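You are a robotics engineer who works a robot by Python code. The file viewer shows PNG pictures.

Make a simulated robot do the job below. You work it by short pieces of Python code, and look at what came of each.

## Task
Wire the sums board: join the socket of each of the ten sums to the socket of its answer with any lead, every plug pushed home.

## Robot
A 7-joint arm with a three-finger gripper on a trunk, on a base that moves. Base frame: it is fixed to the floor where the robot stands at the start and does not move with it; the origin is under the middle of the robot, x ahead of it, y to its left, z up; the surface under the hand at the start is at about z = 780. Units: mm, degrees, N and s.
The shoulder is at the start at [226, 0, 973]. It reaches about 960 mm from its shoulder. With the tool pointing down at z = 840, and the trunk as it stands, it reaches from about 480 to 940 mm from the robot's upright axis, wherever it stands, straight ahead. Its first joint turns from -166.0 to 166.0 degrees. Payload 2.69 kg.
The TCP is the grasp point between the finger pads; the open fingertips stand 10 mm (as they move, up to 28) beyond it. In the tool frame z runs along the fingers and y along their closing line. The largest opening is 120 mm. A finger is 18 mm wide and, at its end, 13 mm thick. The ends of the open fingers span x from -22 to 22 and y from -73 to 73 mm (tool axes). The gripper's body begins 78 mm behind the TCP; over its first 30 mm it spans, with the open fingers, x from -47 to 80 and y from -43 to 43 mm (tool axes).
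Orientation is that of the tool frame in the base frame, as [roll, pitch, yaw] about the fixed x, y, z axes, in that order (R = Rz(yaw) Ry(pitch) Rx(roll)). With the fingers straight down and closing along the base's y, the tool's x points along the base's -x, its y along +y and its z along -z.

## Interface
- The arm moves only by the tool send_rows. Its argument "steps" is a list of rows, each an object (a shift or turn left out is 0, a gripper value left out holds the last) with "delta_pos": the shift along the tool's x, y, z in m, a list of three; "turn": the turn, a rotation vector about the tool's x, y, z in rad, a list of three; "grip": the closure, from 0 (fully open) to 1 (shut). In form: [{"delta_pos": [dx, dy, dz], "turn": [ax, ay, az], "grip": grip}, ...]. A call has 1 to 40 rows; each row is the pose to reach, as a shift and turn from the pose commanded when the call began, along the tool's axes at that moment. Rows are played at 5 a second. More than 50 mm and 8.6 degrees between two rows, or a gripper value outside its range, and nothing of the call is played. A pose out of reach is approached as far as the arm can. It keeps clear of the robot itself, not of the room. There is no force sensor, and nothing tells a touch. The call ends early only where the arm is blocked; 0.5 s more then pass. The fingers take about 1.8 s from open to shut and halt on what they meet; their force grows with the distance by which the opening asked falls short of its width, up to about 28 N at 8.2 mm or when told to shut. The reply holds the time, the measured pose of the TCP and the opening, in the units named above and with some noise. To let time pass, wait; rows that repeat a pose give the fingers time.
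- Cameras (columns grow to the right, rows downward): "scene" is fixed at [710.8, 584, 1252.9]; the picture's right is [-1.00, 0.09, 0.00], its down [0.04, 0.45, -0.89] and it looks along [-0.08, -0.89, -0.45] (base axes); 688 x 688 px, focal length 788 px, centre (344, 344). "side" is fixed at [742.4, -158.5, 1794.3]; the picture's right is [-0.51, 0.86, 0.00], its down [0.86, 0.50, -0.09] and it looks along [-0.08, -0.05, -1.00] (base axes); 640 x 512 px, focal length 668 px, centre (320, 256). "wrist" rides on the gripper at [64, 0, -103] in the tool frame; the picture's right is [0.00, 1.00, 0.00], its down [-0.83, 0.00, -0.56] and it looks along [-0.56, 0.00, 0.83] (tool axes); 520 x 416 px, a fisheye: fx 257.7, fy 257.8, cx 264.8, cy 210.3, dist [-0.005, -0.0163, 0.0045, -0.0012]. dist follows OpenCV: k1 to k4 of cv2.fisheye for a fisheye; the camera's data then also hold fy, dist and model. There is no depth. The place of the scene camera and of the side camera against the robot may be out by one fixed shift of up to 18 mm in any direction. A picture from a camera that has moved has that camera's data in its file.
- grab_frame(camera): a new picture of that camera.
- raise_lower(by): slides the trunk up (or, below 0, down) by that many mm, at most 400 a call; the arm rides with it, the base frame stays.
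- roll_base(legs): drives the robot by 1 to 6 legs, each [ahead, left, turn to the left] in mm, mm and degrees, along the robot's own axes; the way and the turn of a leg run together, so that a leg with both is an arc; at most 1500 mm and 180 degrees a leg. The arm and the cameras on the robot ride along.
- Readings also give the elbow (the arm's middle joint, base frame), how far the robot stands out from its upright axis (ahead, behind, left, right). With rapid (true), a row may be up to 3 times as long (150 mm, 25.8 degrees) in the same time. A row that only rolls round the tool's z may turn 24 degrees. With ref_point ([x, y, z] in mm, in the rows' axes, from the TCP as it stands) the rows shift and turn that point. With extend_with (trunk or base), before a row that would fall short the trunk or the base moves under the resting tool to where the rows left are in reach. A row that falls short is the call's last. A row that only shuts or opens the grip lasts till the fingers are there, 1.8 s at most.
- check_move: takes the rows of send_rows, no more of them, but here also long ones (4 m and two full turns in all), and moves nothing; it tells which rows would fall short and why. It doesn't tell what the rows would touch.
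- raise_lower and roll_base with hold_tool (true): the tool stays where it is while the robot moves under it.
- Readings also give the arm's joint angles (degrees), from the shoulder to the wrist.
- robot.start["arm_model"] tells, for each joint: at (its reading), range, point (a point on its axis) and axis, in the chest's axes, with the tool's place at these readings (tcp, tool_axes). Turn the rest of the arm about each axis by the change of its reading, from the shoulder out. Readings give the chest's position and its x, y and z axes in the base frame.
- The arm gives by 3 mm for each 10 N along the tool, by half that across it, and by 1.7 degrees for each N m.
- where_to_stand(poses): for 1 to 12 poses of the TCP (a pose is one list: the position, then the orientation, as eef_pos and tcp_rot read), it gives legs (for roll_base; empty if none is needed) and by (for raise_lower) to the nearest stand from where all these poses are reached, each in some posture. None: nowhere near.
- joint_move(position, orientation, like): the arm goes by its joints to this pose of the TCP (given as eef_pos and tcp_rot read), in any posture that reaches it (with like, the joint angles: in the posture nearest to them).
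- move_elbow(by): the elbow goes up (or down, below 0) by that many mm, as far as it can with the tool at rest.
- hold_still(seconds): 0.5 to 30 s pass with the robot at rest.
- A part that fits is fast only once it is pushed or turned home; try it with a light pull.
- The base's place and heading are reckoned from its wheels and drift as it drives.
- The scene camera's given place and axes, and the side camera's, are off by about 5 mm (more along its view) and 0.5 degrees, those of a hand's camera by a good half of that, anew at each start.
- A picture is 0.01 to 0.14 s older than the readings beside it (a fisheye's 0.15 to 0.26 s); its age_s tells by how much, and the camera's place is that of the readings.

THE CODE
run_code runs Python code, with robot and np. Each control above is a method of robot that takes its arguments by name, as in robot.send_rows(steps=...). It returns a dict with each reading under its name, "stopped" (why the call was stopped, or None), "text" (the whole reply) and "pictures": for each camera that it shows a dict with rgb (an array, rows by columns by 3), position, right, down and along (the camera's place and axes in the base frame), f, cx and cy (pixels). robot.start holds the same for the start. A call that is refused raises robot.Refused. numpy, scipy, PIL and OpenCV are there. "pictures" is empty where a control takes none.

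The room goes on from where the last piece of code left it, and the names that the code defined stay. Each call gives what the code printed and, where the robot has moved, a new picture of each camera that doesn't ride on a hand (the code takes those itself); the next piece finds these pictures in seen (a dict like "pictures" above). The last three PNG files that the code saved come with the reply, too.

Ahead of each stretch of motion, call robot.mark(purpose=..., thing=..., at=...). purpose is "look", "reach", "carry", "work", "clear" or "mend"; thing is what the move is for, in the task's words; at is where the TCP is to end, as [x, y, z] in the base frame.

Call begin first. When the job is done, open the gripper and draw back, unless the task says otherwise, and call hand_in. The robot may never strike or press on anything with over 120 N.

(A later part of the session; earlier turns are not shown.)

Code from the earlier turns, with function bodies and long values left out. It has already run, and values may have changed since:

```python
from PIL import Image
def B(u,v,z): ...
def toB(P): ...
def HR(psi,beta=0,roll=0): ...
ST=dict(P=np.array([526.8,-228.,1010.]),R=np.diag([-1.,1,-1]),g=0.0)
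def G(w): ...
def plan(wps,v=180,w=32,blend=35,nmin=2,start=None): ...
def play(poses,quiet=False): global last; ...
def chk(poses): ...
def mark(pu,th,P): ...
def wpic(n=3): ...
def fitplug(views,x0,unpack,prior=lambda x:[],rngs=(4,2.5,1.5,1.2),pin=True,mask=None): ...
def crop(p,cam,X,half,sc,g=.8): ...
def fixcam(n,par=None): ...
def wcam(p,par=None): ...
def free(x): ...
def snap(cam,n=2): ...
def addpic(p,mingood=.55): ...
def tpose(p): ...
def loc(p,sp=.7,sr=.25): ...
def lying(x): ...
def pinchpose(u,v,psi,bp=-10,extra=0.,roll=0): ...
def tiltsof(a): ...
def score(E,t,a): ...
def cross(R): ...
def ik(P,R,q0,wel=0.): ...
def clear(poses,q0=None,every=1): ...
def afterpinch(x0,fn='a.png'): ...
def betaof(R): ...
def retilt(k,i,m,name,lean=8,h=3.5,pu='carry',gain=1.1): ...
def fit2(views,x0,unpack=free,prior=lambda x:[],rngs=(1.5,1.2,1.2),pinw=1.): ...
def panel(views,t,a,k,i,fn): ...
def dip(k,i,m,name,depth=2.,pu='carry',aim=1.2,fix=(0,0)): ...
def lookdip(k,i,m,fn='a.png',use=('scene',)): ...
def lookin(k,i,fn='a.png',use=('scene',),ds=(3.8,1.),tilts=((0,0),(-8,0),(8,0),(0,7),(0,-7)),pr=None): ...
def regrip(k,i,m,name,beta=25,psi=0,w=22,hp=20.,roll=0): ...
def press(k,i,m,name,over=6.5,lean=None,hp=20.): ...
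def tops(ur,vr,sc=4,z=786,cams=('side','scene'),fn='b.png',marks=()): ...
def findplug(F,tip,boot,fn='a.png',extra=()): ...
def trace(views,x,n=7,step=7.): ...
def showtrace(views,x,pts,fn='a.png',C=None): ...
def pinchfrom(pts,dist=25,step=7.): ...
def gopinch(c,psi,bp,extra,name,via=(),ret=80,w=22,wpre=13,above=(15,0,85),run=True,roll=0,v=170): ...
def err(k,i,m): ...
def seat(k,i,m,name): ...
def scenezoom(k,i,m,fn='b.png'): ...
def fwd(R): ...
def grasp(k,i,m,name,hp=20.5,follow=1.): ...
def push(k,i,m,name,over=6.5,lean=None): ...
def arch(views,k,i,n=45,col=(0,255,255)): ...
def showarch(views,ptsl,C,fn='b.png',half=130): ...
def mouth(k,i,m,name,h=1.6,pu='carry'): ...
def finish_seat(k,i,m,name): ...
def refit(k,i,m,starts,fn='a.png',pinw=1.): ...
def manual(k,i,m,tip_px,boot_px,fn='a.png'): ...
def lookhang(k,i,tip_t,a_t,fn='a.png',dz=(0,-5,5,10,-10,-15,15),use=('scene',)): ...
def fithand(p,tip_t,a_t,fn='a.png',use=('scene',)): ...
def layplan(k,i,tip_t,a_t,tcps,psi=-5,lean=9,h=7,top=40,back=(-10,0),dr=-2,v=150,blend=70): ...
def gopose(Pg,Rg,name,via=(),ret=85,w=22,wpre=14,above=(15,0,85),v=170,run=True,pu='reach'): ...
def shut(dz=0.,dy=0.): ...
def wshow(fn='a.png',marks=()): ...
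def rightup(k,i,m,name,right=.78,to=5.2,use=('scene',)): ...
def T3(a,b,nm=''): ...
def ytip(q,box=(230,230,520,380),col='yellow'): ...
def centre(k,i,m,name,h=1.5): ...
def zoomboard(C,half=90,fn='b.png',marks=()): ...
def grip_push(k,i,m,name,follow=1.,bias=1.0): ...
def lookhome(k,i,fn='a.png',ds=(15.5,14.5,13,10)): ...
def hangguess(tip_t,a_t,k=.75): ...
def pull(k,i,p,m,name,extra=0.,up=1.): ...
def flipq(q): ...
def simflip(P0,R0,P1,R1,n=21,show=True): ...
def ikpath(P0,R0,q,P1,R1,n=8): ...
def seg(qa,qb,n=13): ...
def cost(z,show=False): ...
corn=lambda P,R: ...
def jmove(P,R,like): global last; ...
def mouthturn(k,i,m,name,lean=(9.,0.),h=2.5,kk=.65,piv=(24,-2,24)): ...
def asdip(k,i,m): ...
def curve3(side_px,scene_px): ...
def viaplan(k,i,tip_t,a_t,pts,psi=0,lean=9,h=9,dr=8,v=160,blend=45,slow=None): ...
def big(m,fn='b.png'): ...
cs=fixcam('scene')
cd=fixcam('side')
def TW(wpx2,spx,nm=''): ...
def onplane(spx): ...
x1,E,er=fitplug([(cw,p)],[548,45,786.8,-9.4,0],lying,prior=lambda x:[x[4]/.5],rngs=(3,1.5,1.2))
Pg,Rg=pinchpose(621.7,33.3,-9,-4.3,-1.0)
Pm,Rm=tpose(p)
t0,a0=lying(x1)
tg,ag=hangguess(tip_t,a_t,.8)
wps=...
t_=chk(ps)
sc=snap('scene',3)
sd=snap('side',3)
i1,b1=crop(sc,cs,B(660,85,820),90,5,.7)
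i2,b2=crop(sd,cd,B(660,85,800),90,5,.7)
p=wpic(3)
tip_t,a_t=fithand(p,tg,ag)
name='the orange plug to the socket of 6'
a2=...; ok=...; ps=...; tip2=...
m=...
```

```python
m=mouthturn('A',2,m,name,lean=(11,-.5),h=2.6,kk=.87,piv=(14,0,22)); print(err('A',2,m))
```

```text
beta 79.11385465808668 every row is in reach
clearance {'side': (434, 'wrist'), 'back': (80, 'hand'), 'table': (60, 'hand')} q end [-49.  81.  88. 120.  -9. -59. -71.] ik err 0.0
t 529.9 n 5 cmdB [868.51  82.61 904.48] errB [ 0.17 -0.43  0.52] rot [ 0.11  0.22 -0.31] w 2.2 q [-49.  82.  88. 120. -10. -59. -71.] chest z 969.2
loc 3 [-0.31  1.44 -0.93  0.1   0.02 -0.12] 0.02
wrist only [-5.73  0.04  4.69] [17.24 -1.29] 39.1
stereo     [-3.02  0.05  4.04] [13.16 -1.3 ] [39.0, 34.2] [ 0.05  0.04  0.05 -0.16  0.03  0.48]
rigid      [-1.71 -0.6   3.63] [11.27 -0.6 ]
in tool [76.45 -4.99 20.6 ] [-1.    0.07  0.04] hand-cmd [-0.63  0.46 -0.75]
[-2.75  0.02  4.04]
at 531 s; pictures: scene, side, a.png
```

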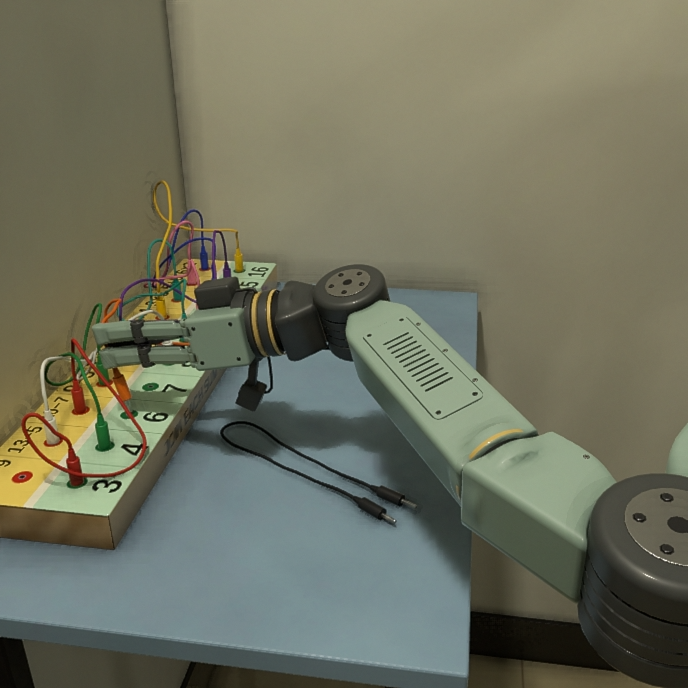

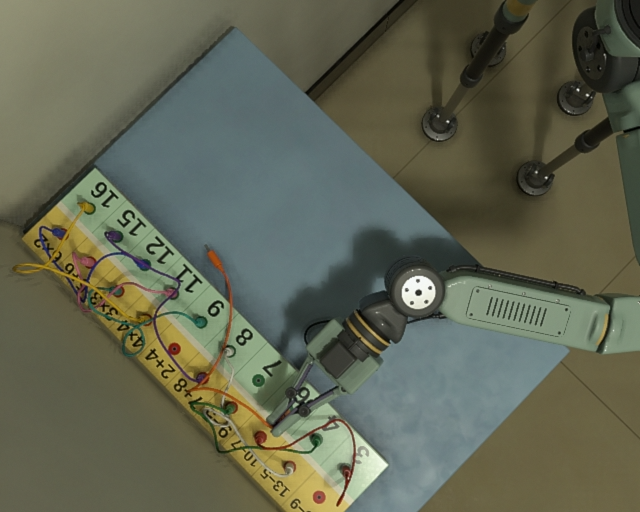

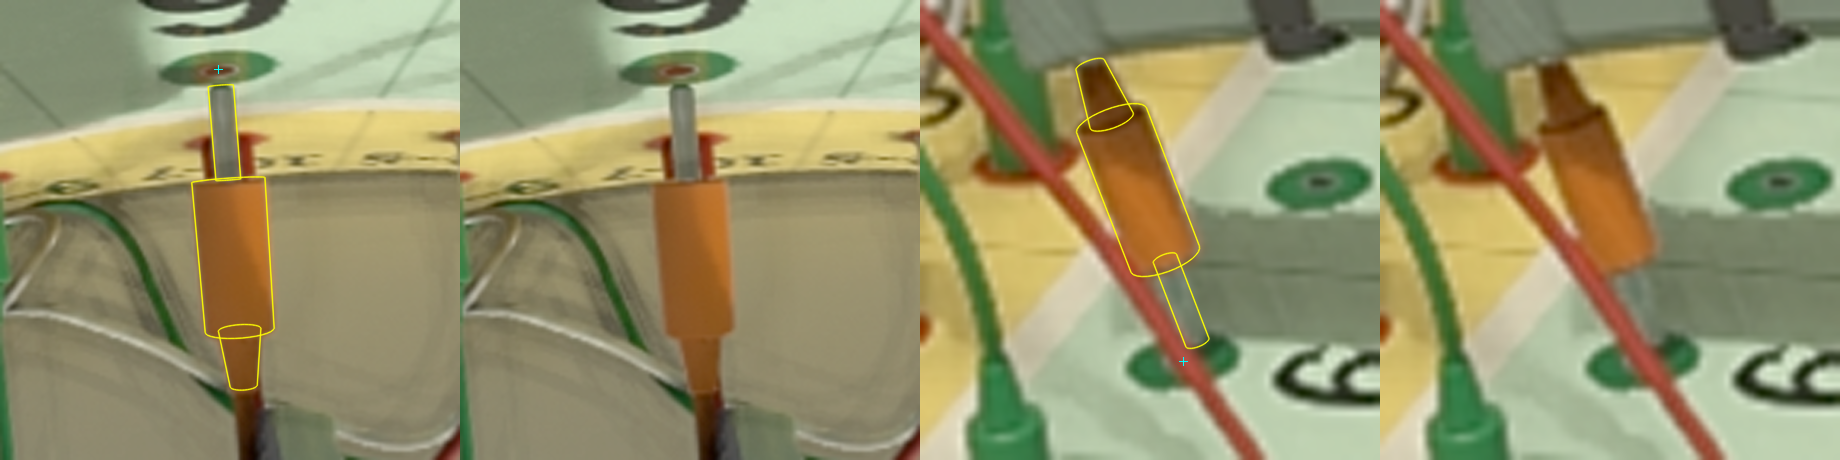

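```python
d=B(2.6,0,-2.5); Pt=ST['P']+d; mark('carry',name,Pt)
play([(ST['P']+d*[.65,.65,.45],ST['R'],1.),(Pt,ST['R'],1.)]); m=lookhang('A',2,m['tip_t'],m['a_t']); e=err('A',2,m); print(e)
if np.hypot(*e[:2])<1.3:
    m=dip('A',2,m,name,depth=2.4)
```

```text
t 532.0 n 2 cmdB [871.11  82.61 901.98] errB [-1.19 -0.42 -0.38] rot [ 0.13  0.21 -0.31] w 2.2 q [-49.  82.  88. 120. -10. -59. -71.] chest z 969.2
loc 5 [-0.01  0.39 -0.68  0.05 -0.02 -0.18] 0.14
wrist only [-1.56 -0.3   2.08] [14.48 -1.8 ] 38.0
stereo     [ 0.89 -0.48  1.88] [11.67 -1.47] [40.8, 30.7] [ 0.09 -0.13  0.07  0.24 -0.59 -0.62]
rigid      [-0.42 -0.79  1.78] [13.13 -1.28]
in tool [76.13 -4.65 21.87] [-1.    0.07  0.01] hand-cmd [-0.68 -0.33 -0.52]
[ 1.14 -0.51  1.88]
t 533.5 n 4 cmdB [869.4   83.19 897.7 ] errB [ 1.63 -0.09 -0.2 ] rot [ 0.13  0.21 -0.41] w 2.2 q [-49.  81.  89. 120.  -9. -59. -71.] chest z 969.2
loc 4 [ 0.08  1.15  0.39  0.01  0.   -0.27] 0.05
tip [-0.49  0.55 -1.25] lean [13.72 -0.96] at the surface [-0.19  0.53] [25.6, 17.3]
at 534 s; pictures: scene, side, a.png
```

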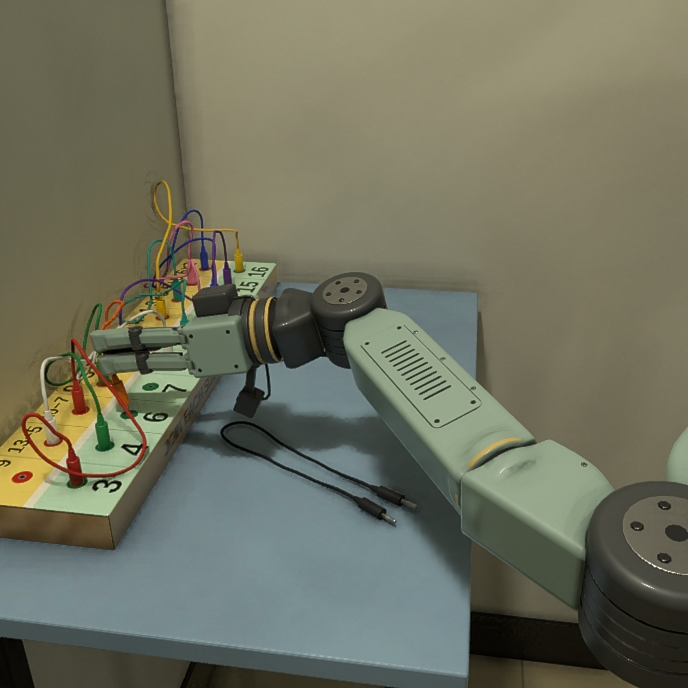

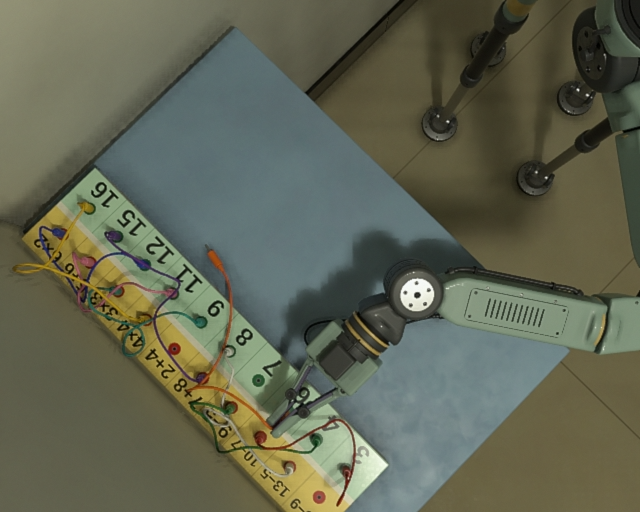

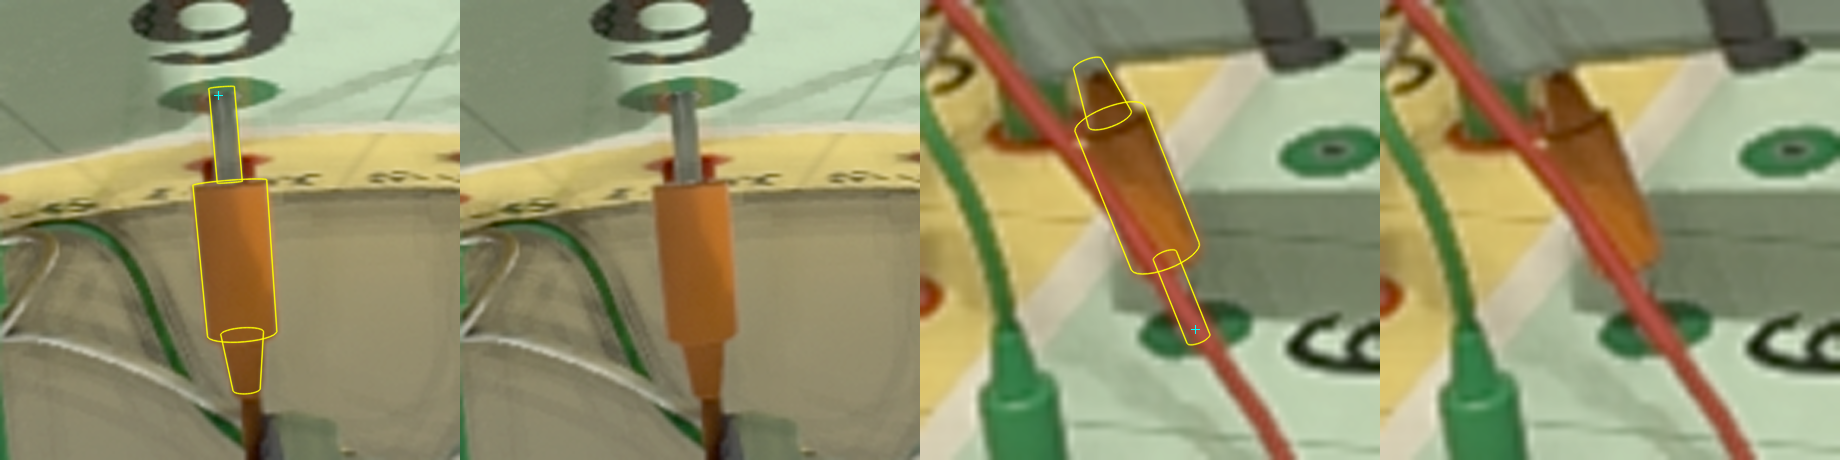

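```python
m['a']=free([0,0,0,11.3,-1])[1]
m=rightup('A',2,m,name); big(m); p=wshow('c.png')
```

```text
t 534.6 n 4 cmdB [862.22  83.82 894.43] errB [0.9  0.74 0.07] rot [ 0.13  0.21 -0.41] w 2.2 q [-50.  80.  89. 121.  -9. -59. -71.] chest z 969.2
loc 2 [-0.21  0.62 -0.34  0.13 -0.01 -0.07] 0.02
in hole: depth,tilts,offset [ 3.88 -3.28  0.52  0.09  0.29] [27.0, 27.2]
hole in tool [68.85 -6.16 27.96] hand-cmd [ 0.03  0.98 -0.65]
at 535 s; pictures: scene, side, a.png, b.png, c.png
```

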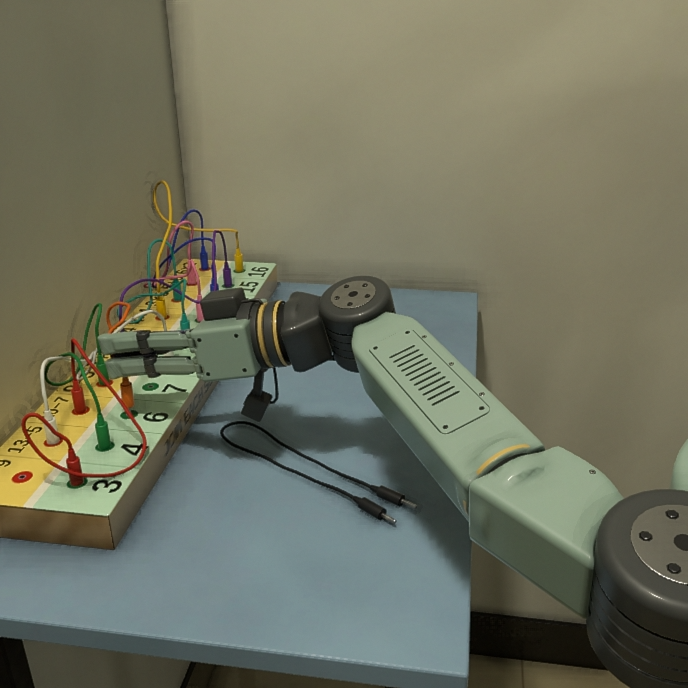

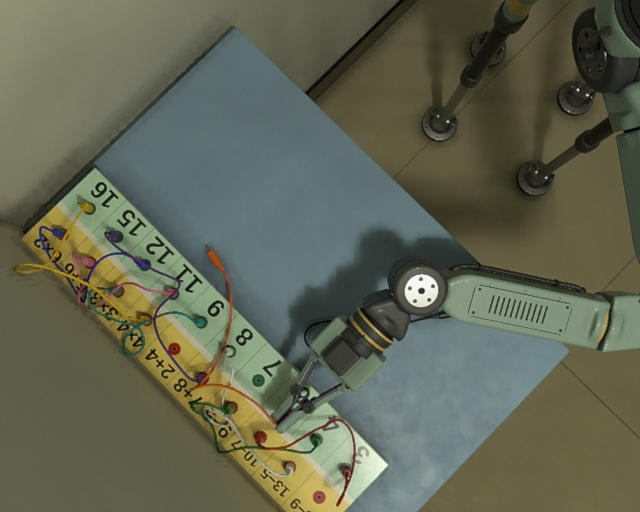

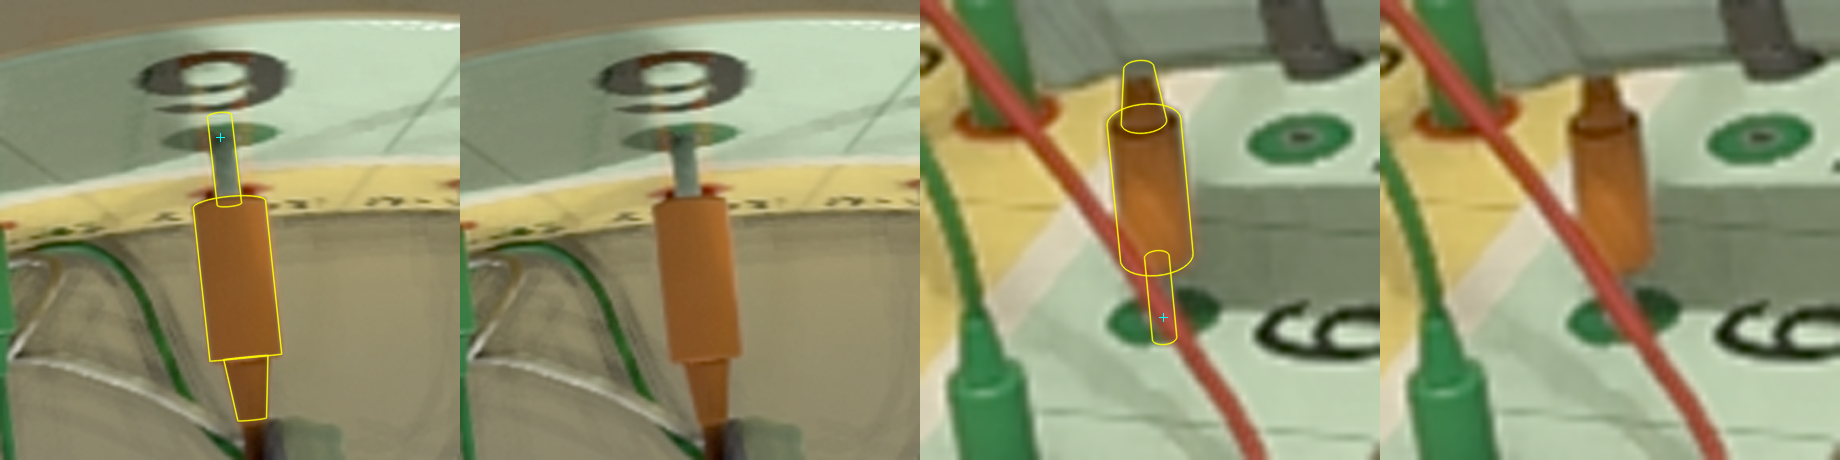

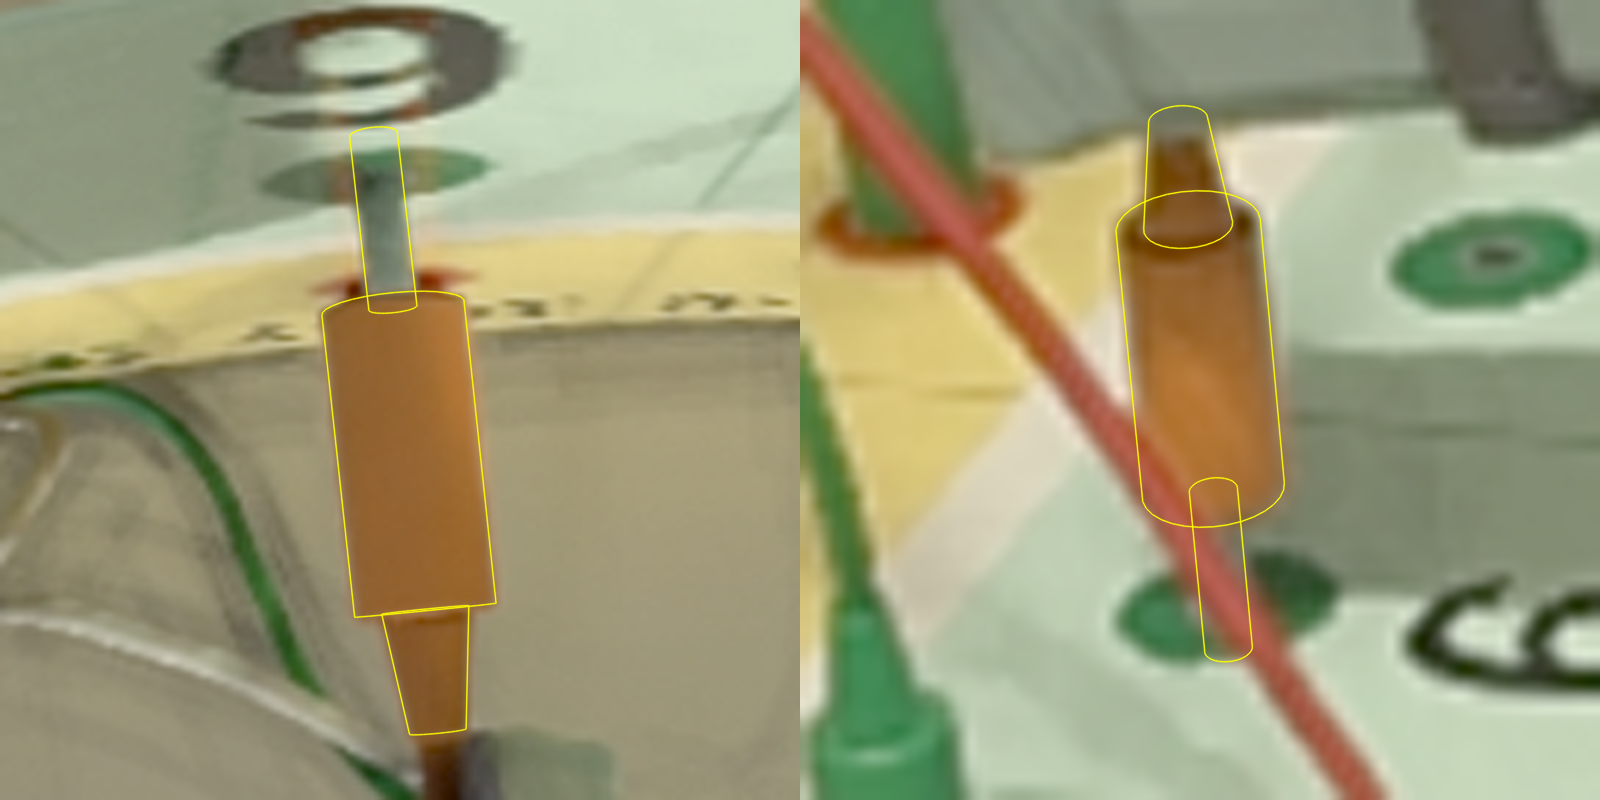

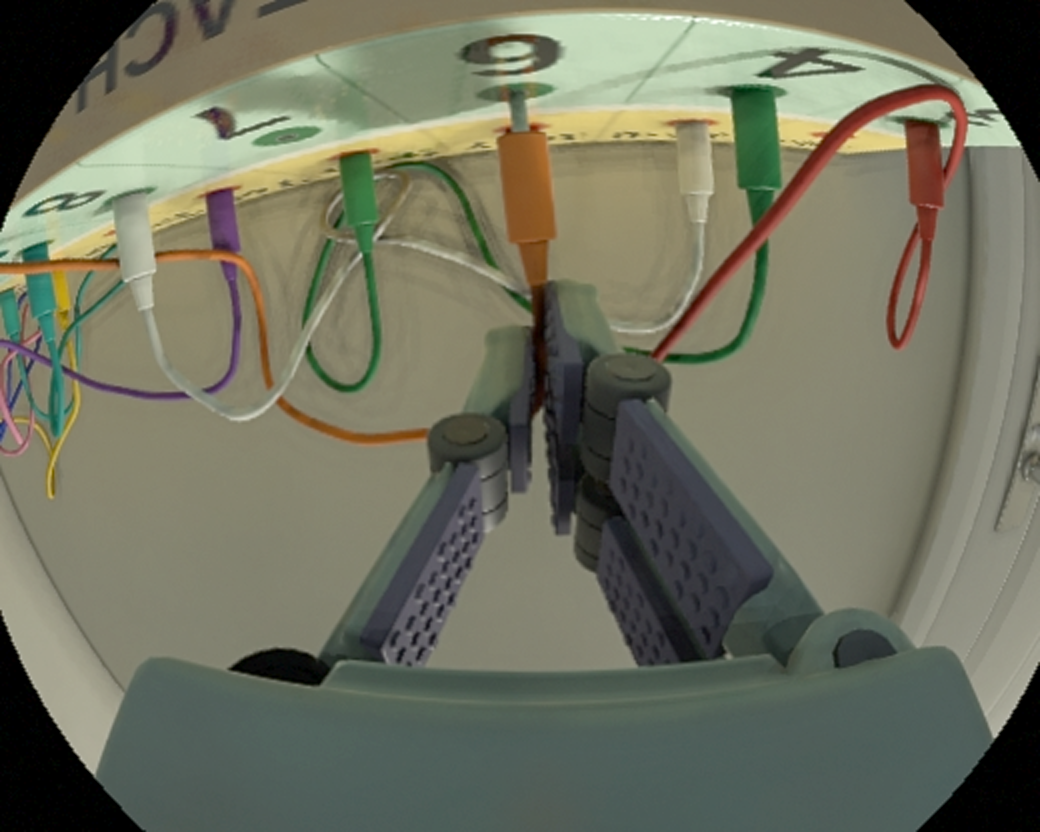

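```python
name='the orange plug in the socket of 6'
m=regrip('A',2,m,name,beta=34,psi=0,w=21); scenezoom('A',2,m)
```

```text
every row is in reach
t 538.0 n 13 cmdB [871.18  84.87 871.7 ] errB [-1.17 -0.59 -1.1 ] rot [-0.17  0.1  -0.31] w 16.3 q [-38.  97.  81.  97. -74. -74. -47.] chest z 964.7
loc 8 [-0.47  0.93  0.5   0.05 -0.06 -0.01] 0.06
in hole: depth,tilts,offset [ 3.69 -1.85  3.57  0.09  0.09] [20.4]
hole in tool [23.2   0.25 46.06] hand-cmd [-1.28  0.45  0.04]
at 538 s; pictures: scene, side, a.png, b.png
```

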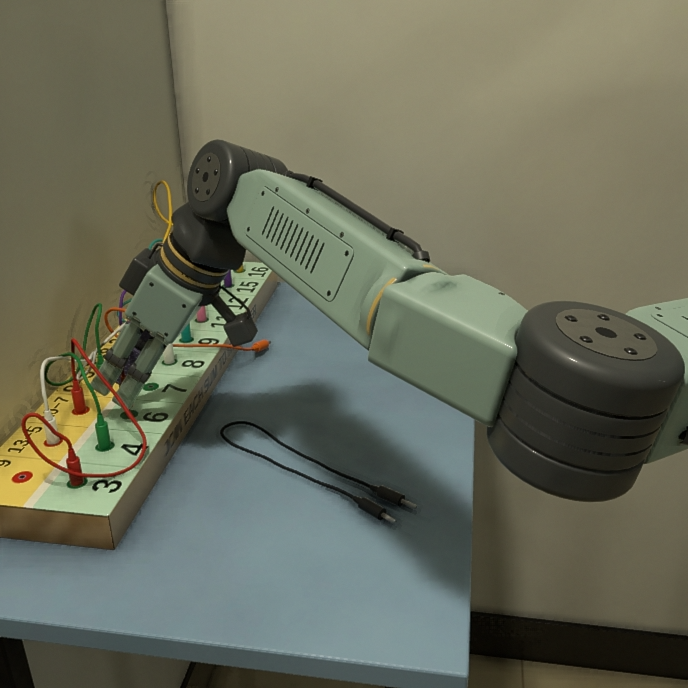

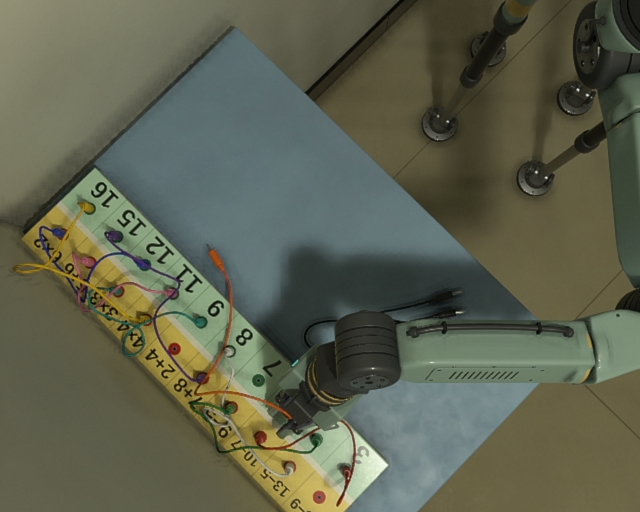

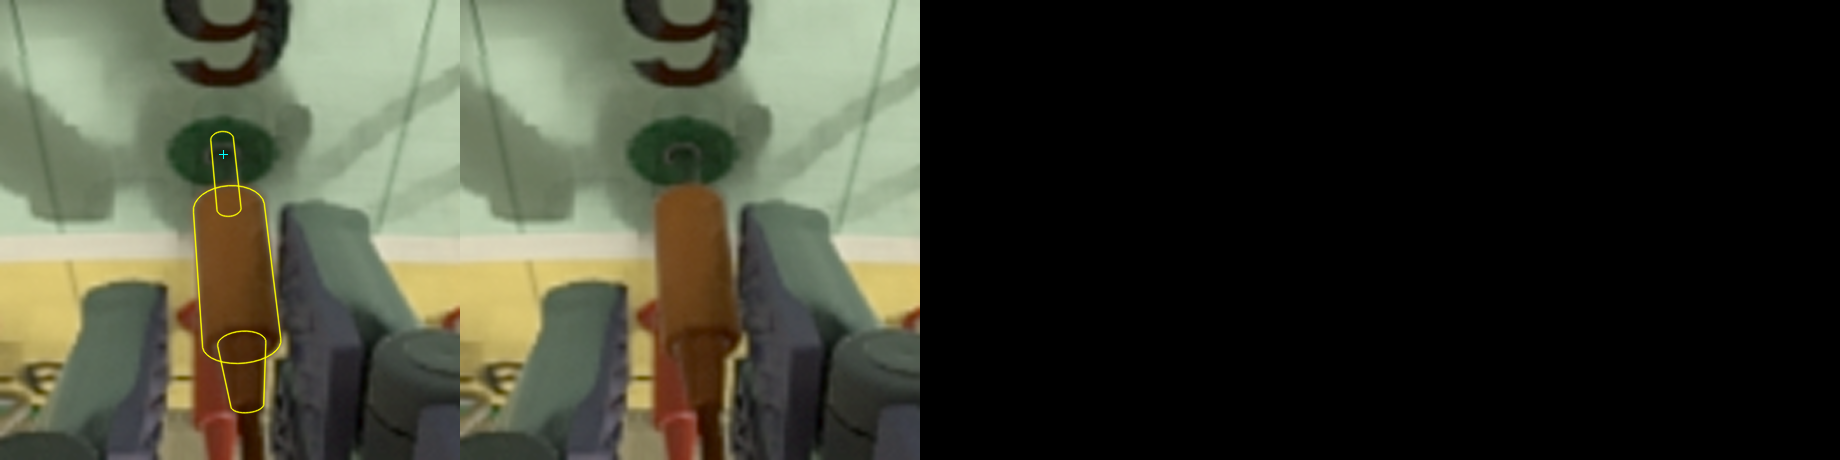

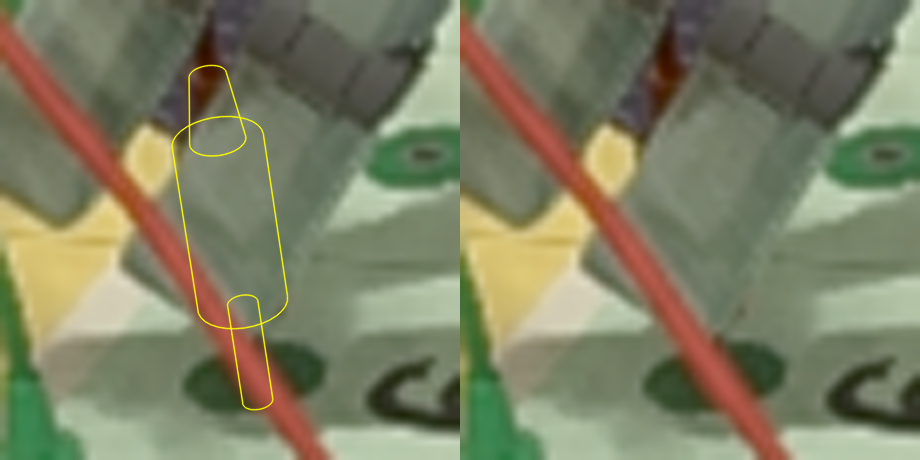

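```python
m,p,x=grip_push('A',2,m,name,bias=.5)
```

```text
shift [0.25 0.19 0.63]
t 539.8 n 4 cmdB [871.43  85.06 872.33] errB [-0.27 -0.07  0.57] rot [-0.08  0.1  -0.26] w 11.9 q [-37.  97.  81.  96. -74. -74. -47.] chest z 964.7
loc 8 [ 0.21  1.23  0.02  0.03 -0.04 -0.02] 0.07
in hole: depth,tilts,offset [ 3.59 -0.36 -0.01  0.09  0.16] [24.1]
hole in tool [24.75 -0.34 46.34] hand-cmd [-0.35  0.8   0.51]
axis x at z=26,19 and body top 11.1 6.5 [ 4.  -0.2 15.2]
lean -0.3632936008460378 side -0.006476057502656363
lean 0.1 gap 11.6
t 541.3 n 7 cmdB [873.09  85.04 854.19] errB [-1.48  0.59  5.51] rot [ 0.08 -0.06 -0.25] w 11.7 q [-38.  96.  82.  97. -72. -73. -48.] chest z 964.9
loc 7 [-0.59  0.94  2.74  0.04 -0.14 -0.04] 0.05
hand vs cmd [-1.99  1.09  6.5 ] hole in tool [18.22 -0.72 36.14]
GAP -0.05 [0.61 0.11] 15.6
at 541 s; pictures: scene, side, a.png
```

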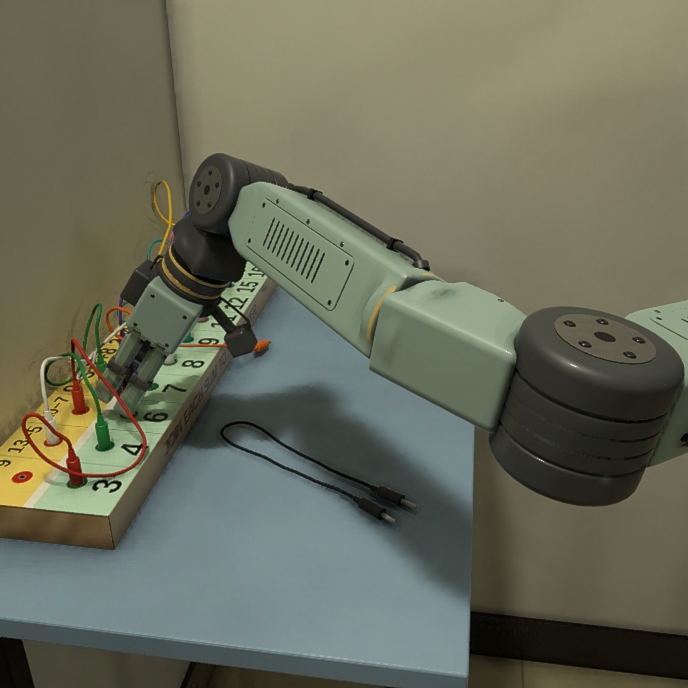

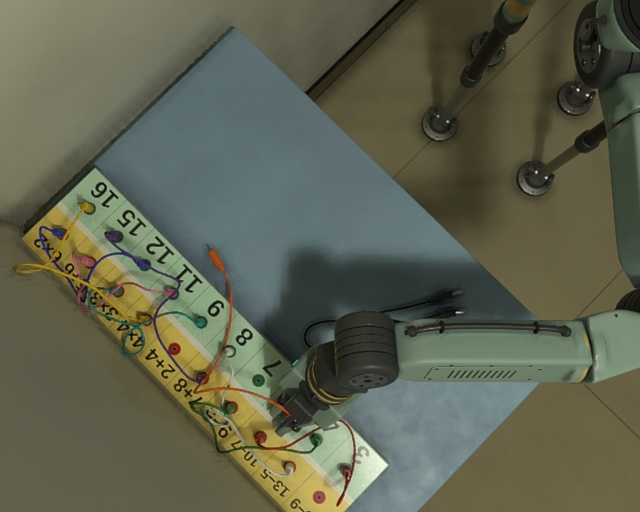

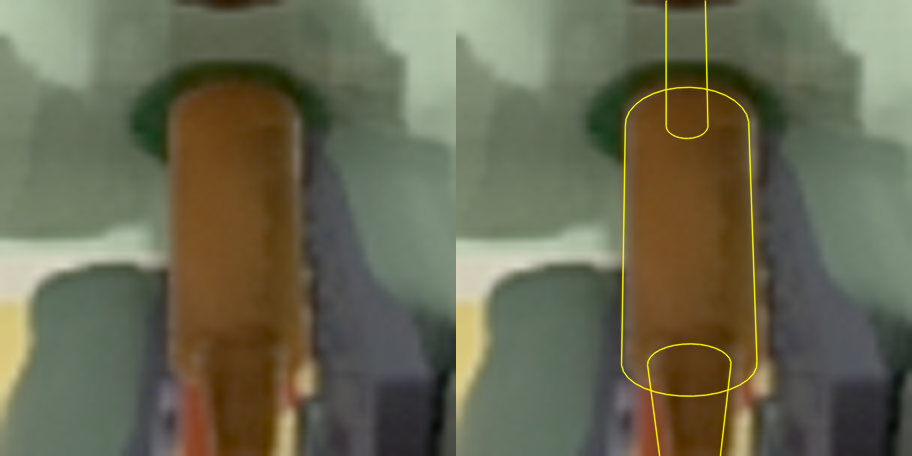

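```python
p,x=pull('A',2,p,m,name,extra=.8,up=1.3)
F=tops((750,950),(-180,40),sc=4,fn='c.png')
zoomboard(B(820,-90,800),70,fn='b.png')
```

```text
t 542.6 n 5 cmdB [871.09  85.33 861.21] errB [ 0.84  0.28 -1.61] rot [ 0.17  0.14 -0.19] w 11.7 q [-38.  96.  82.  97. -72. -73. -48.] chest z 965.9
loc 7 [-0.11  0.69 -0.02  0.09 -0.11 -0.04] 0.05
hand vs cmd [ 0.34  0.71 -0.56] hole in tool [18.38 -0.68 35.95]
GAP 0.05 [0.36 0.14] 16.2
at 543 s; pictures: scene, side, a.png, c.png, b.png
```

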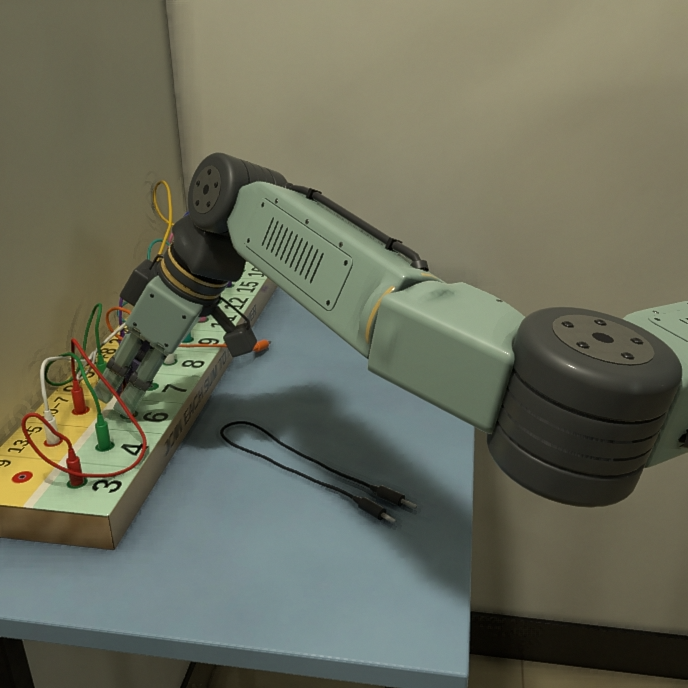

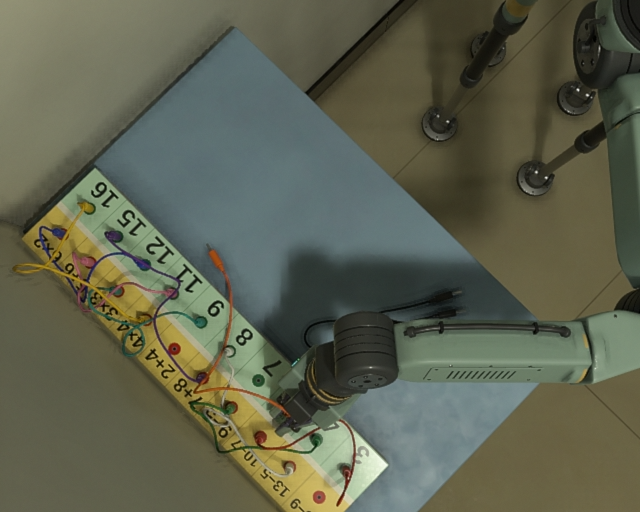

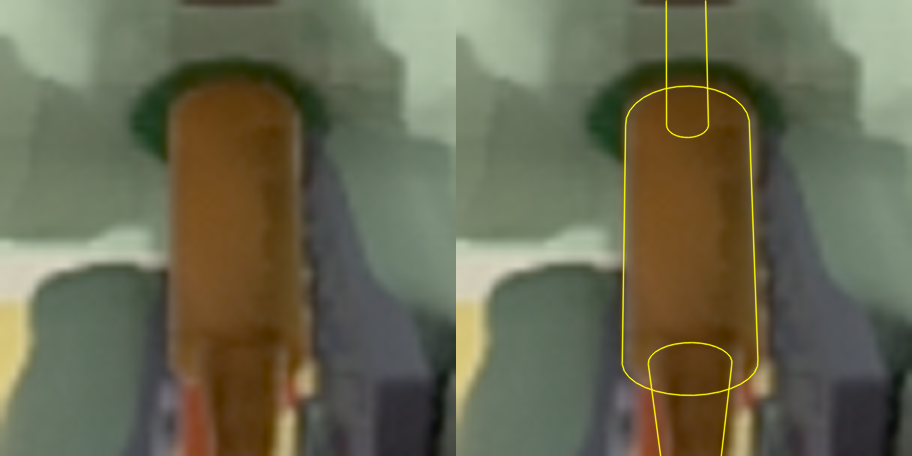

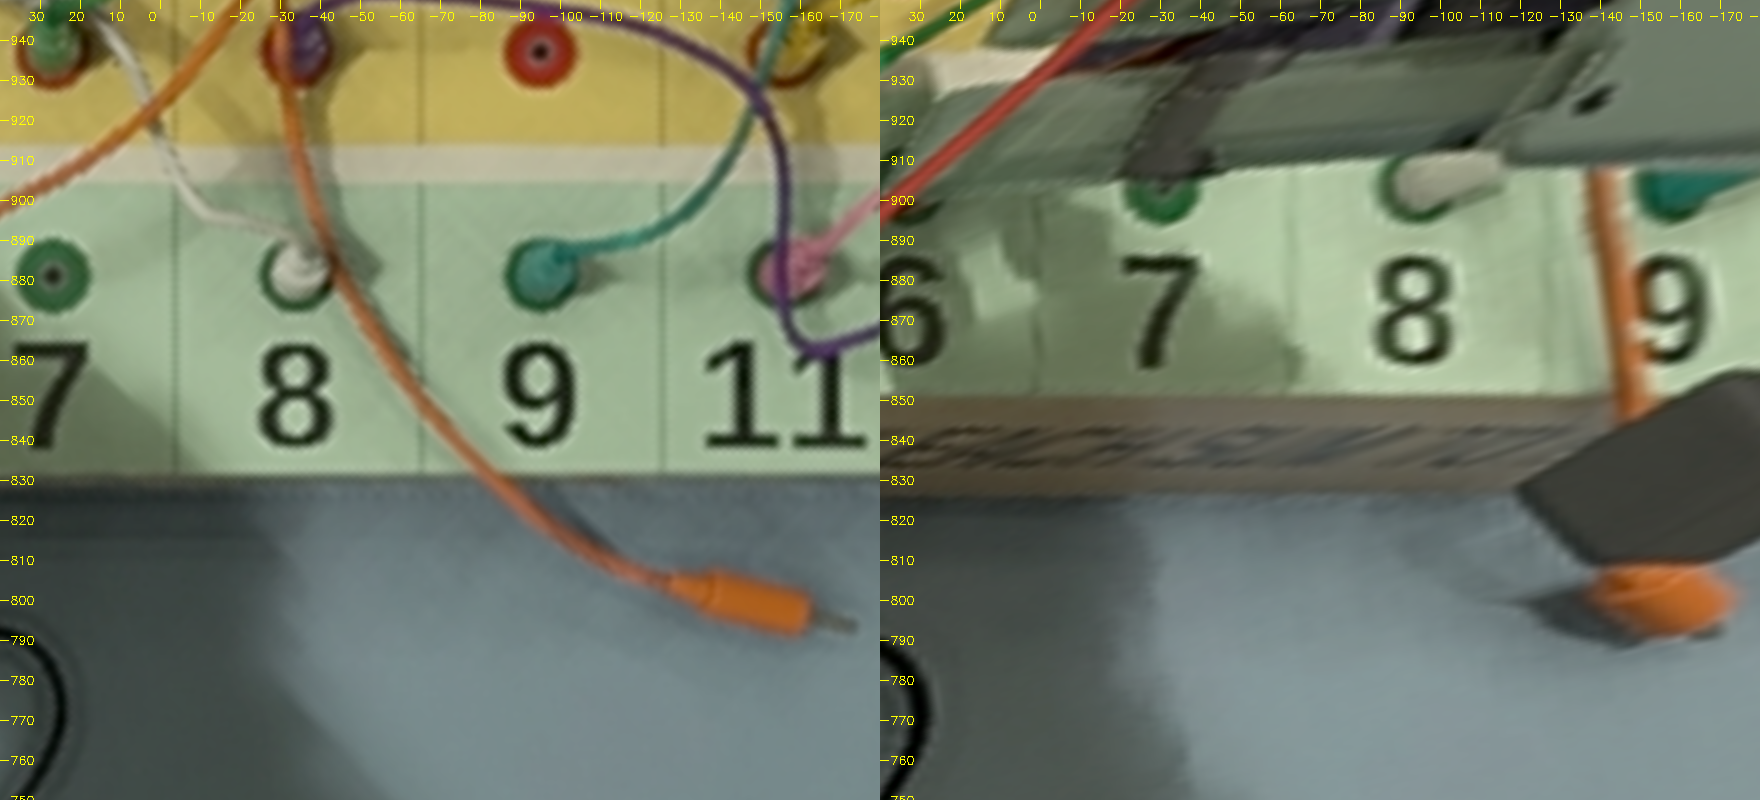

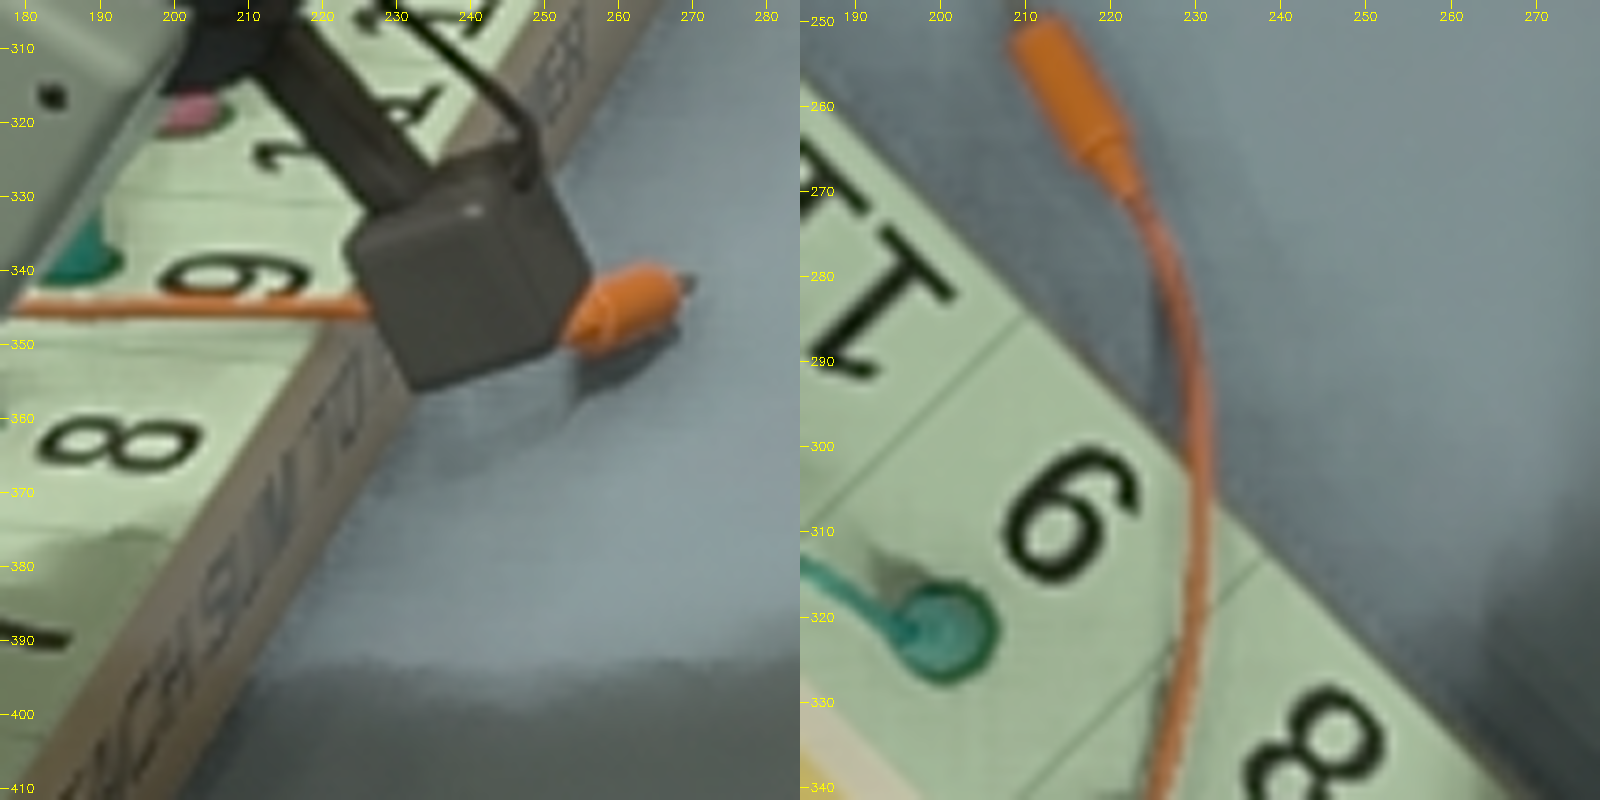

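```python
views=[(fixcam(n),q) for n,q in F.items()]
best=None
for el in (10,18,25):
    x,E,er=fitplug(views,[793,-174,783.2,77,el],lying,prior=lambda x:[(x[2]-783.3)/1.],rngs=(2.5,1.5,1.2)); s_=score(E,*lying(x)); print(x,s_)
    if best is None or sum(s_)>best[0]: best=(sum(s_),x)
x=best[1]; t0,a0=lying(x); print('boot',toB(t0+51*a0))
orr=curve3([(230.3,320),(228,332),(226,342)],[(178,345),(200,345.2),(226,345.6)])
showtrace(views,x,np.array([t0+51*a0]))
```

```text
[ 794.55 -174.    782.36   80.38   16.41] [27.4, 24.6]
[ 794.52 -173.99  782.39   80.37   16.36] [28.0, 24.1]
[ 794.53 -174.15  782.93   80.42   15.21] [26.9, 26.8]
boot [ 802.72 -125.63  796.31]
(230.3, 320) [844. -62.   9.] 0.1
(228, 332) [858. -52.  13.] 0.1
(226, 342) [869. -44.  17.] 0.4
[[802.7, -125.6, 15.2]]
at 543 s; pictures: a.png
```

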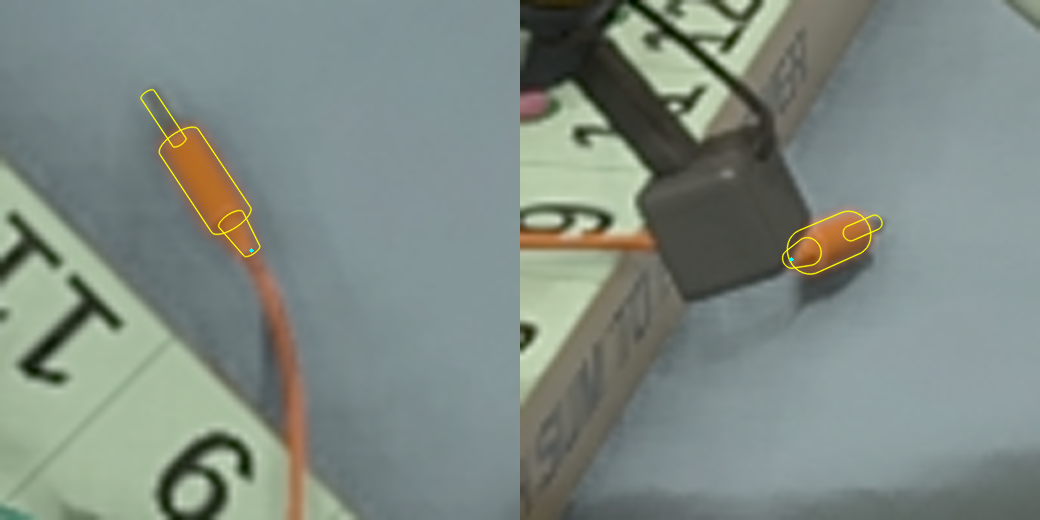

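```python
F=tops((740,960),(-240,20),sc=2.5,fn='c.png',z=795)
q=snap('scene',4); Image.fromarray(q['rgb']).resize((1032,1032),Image.LANCZOS).save('a.png')
q=snap('side',4); Image.fromarray(q['rgb']).resize((1280,1024),Image.LANCZOS).save('b.png')
```

```text
at 543 s; pictures: c.png, a.png, b.png
```

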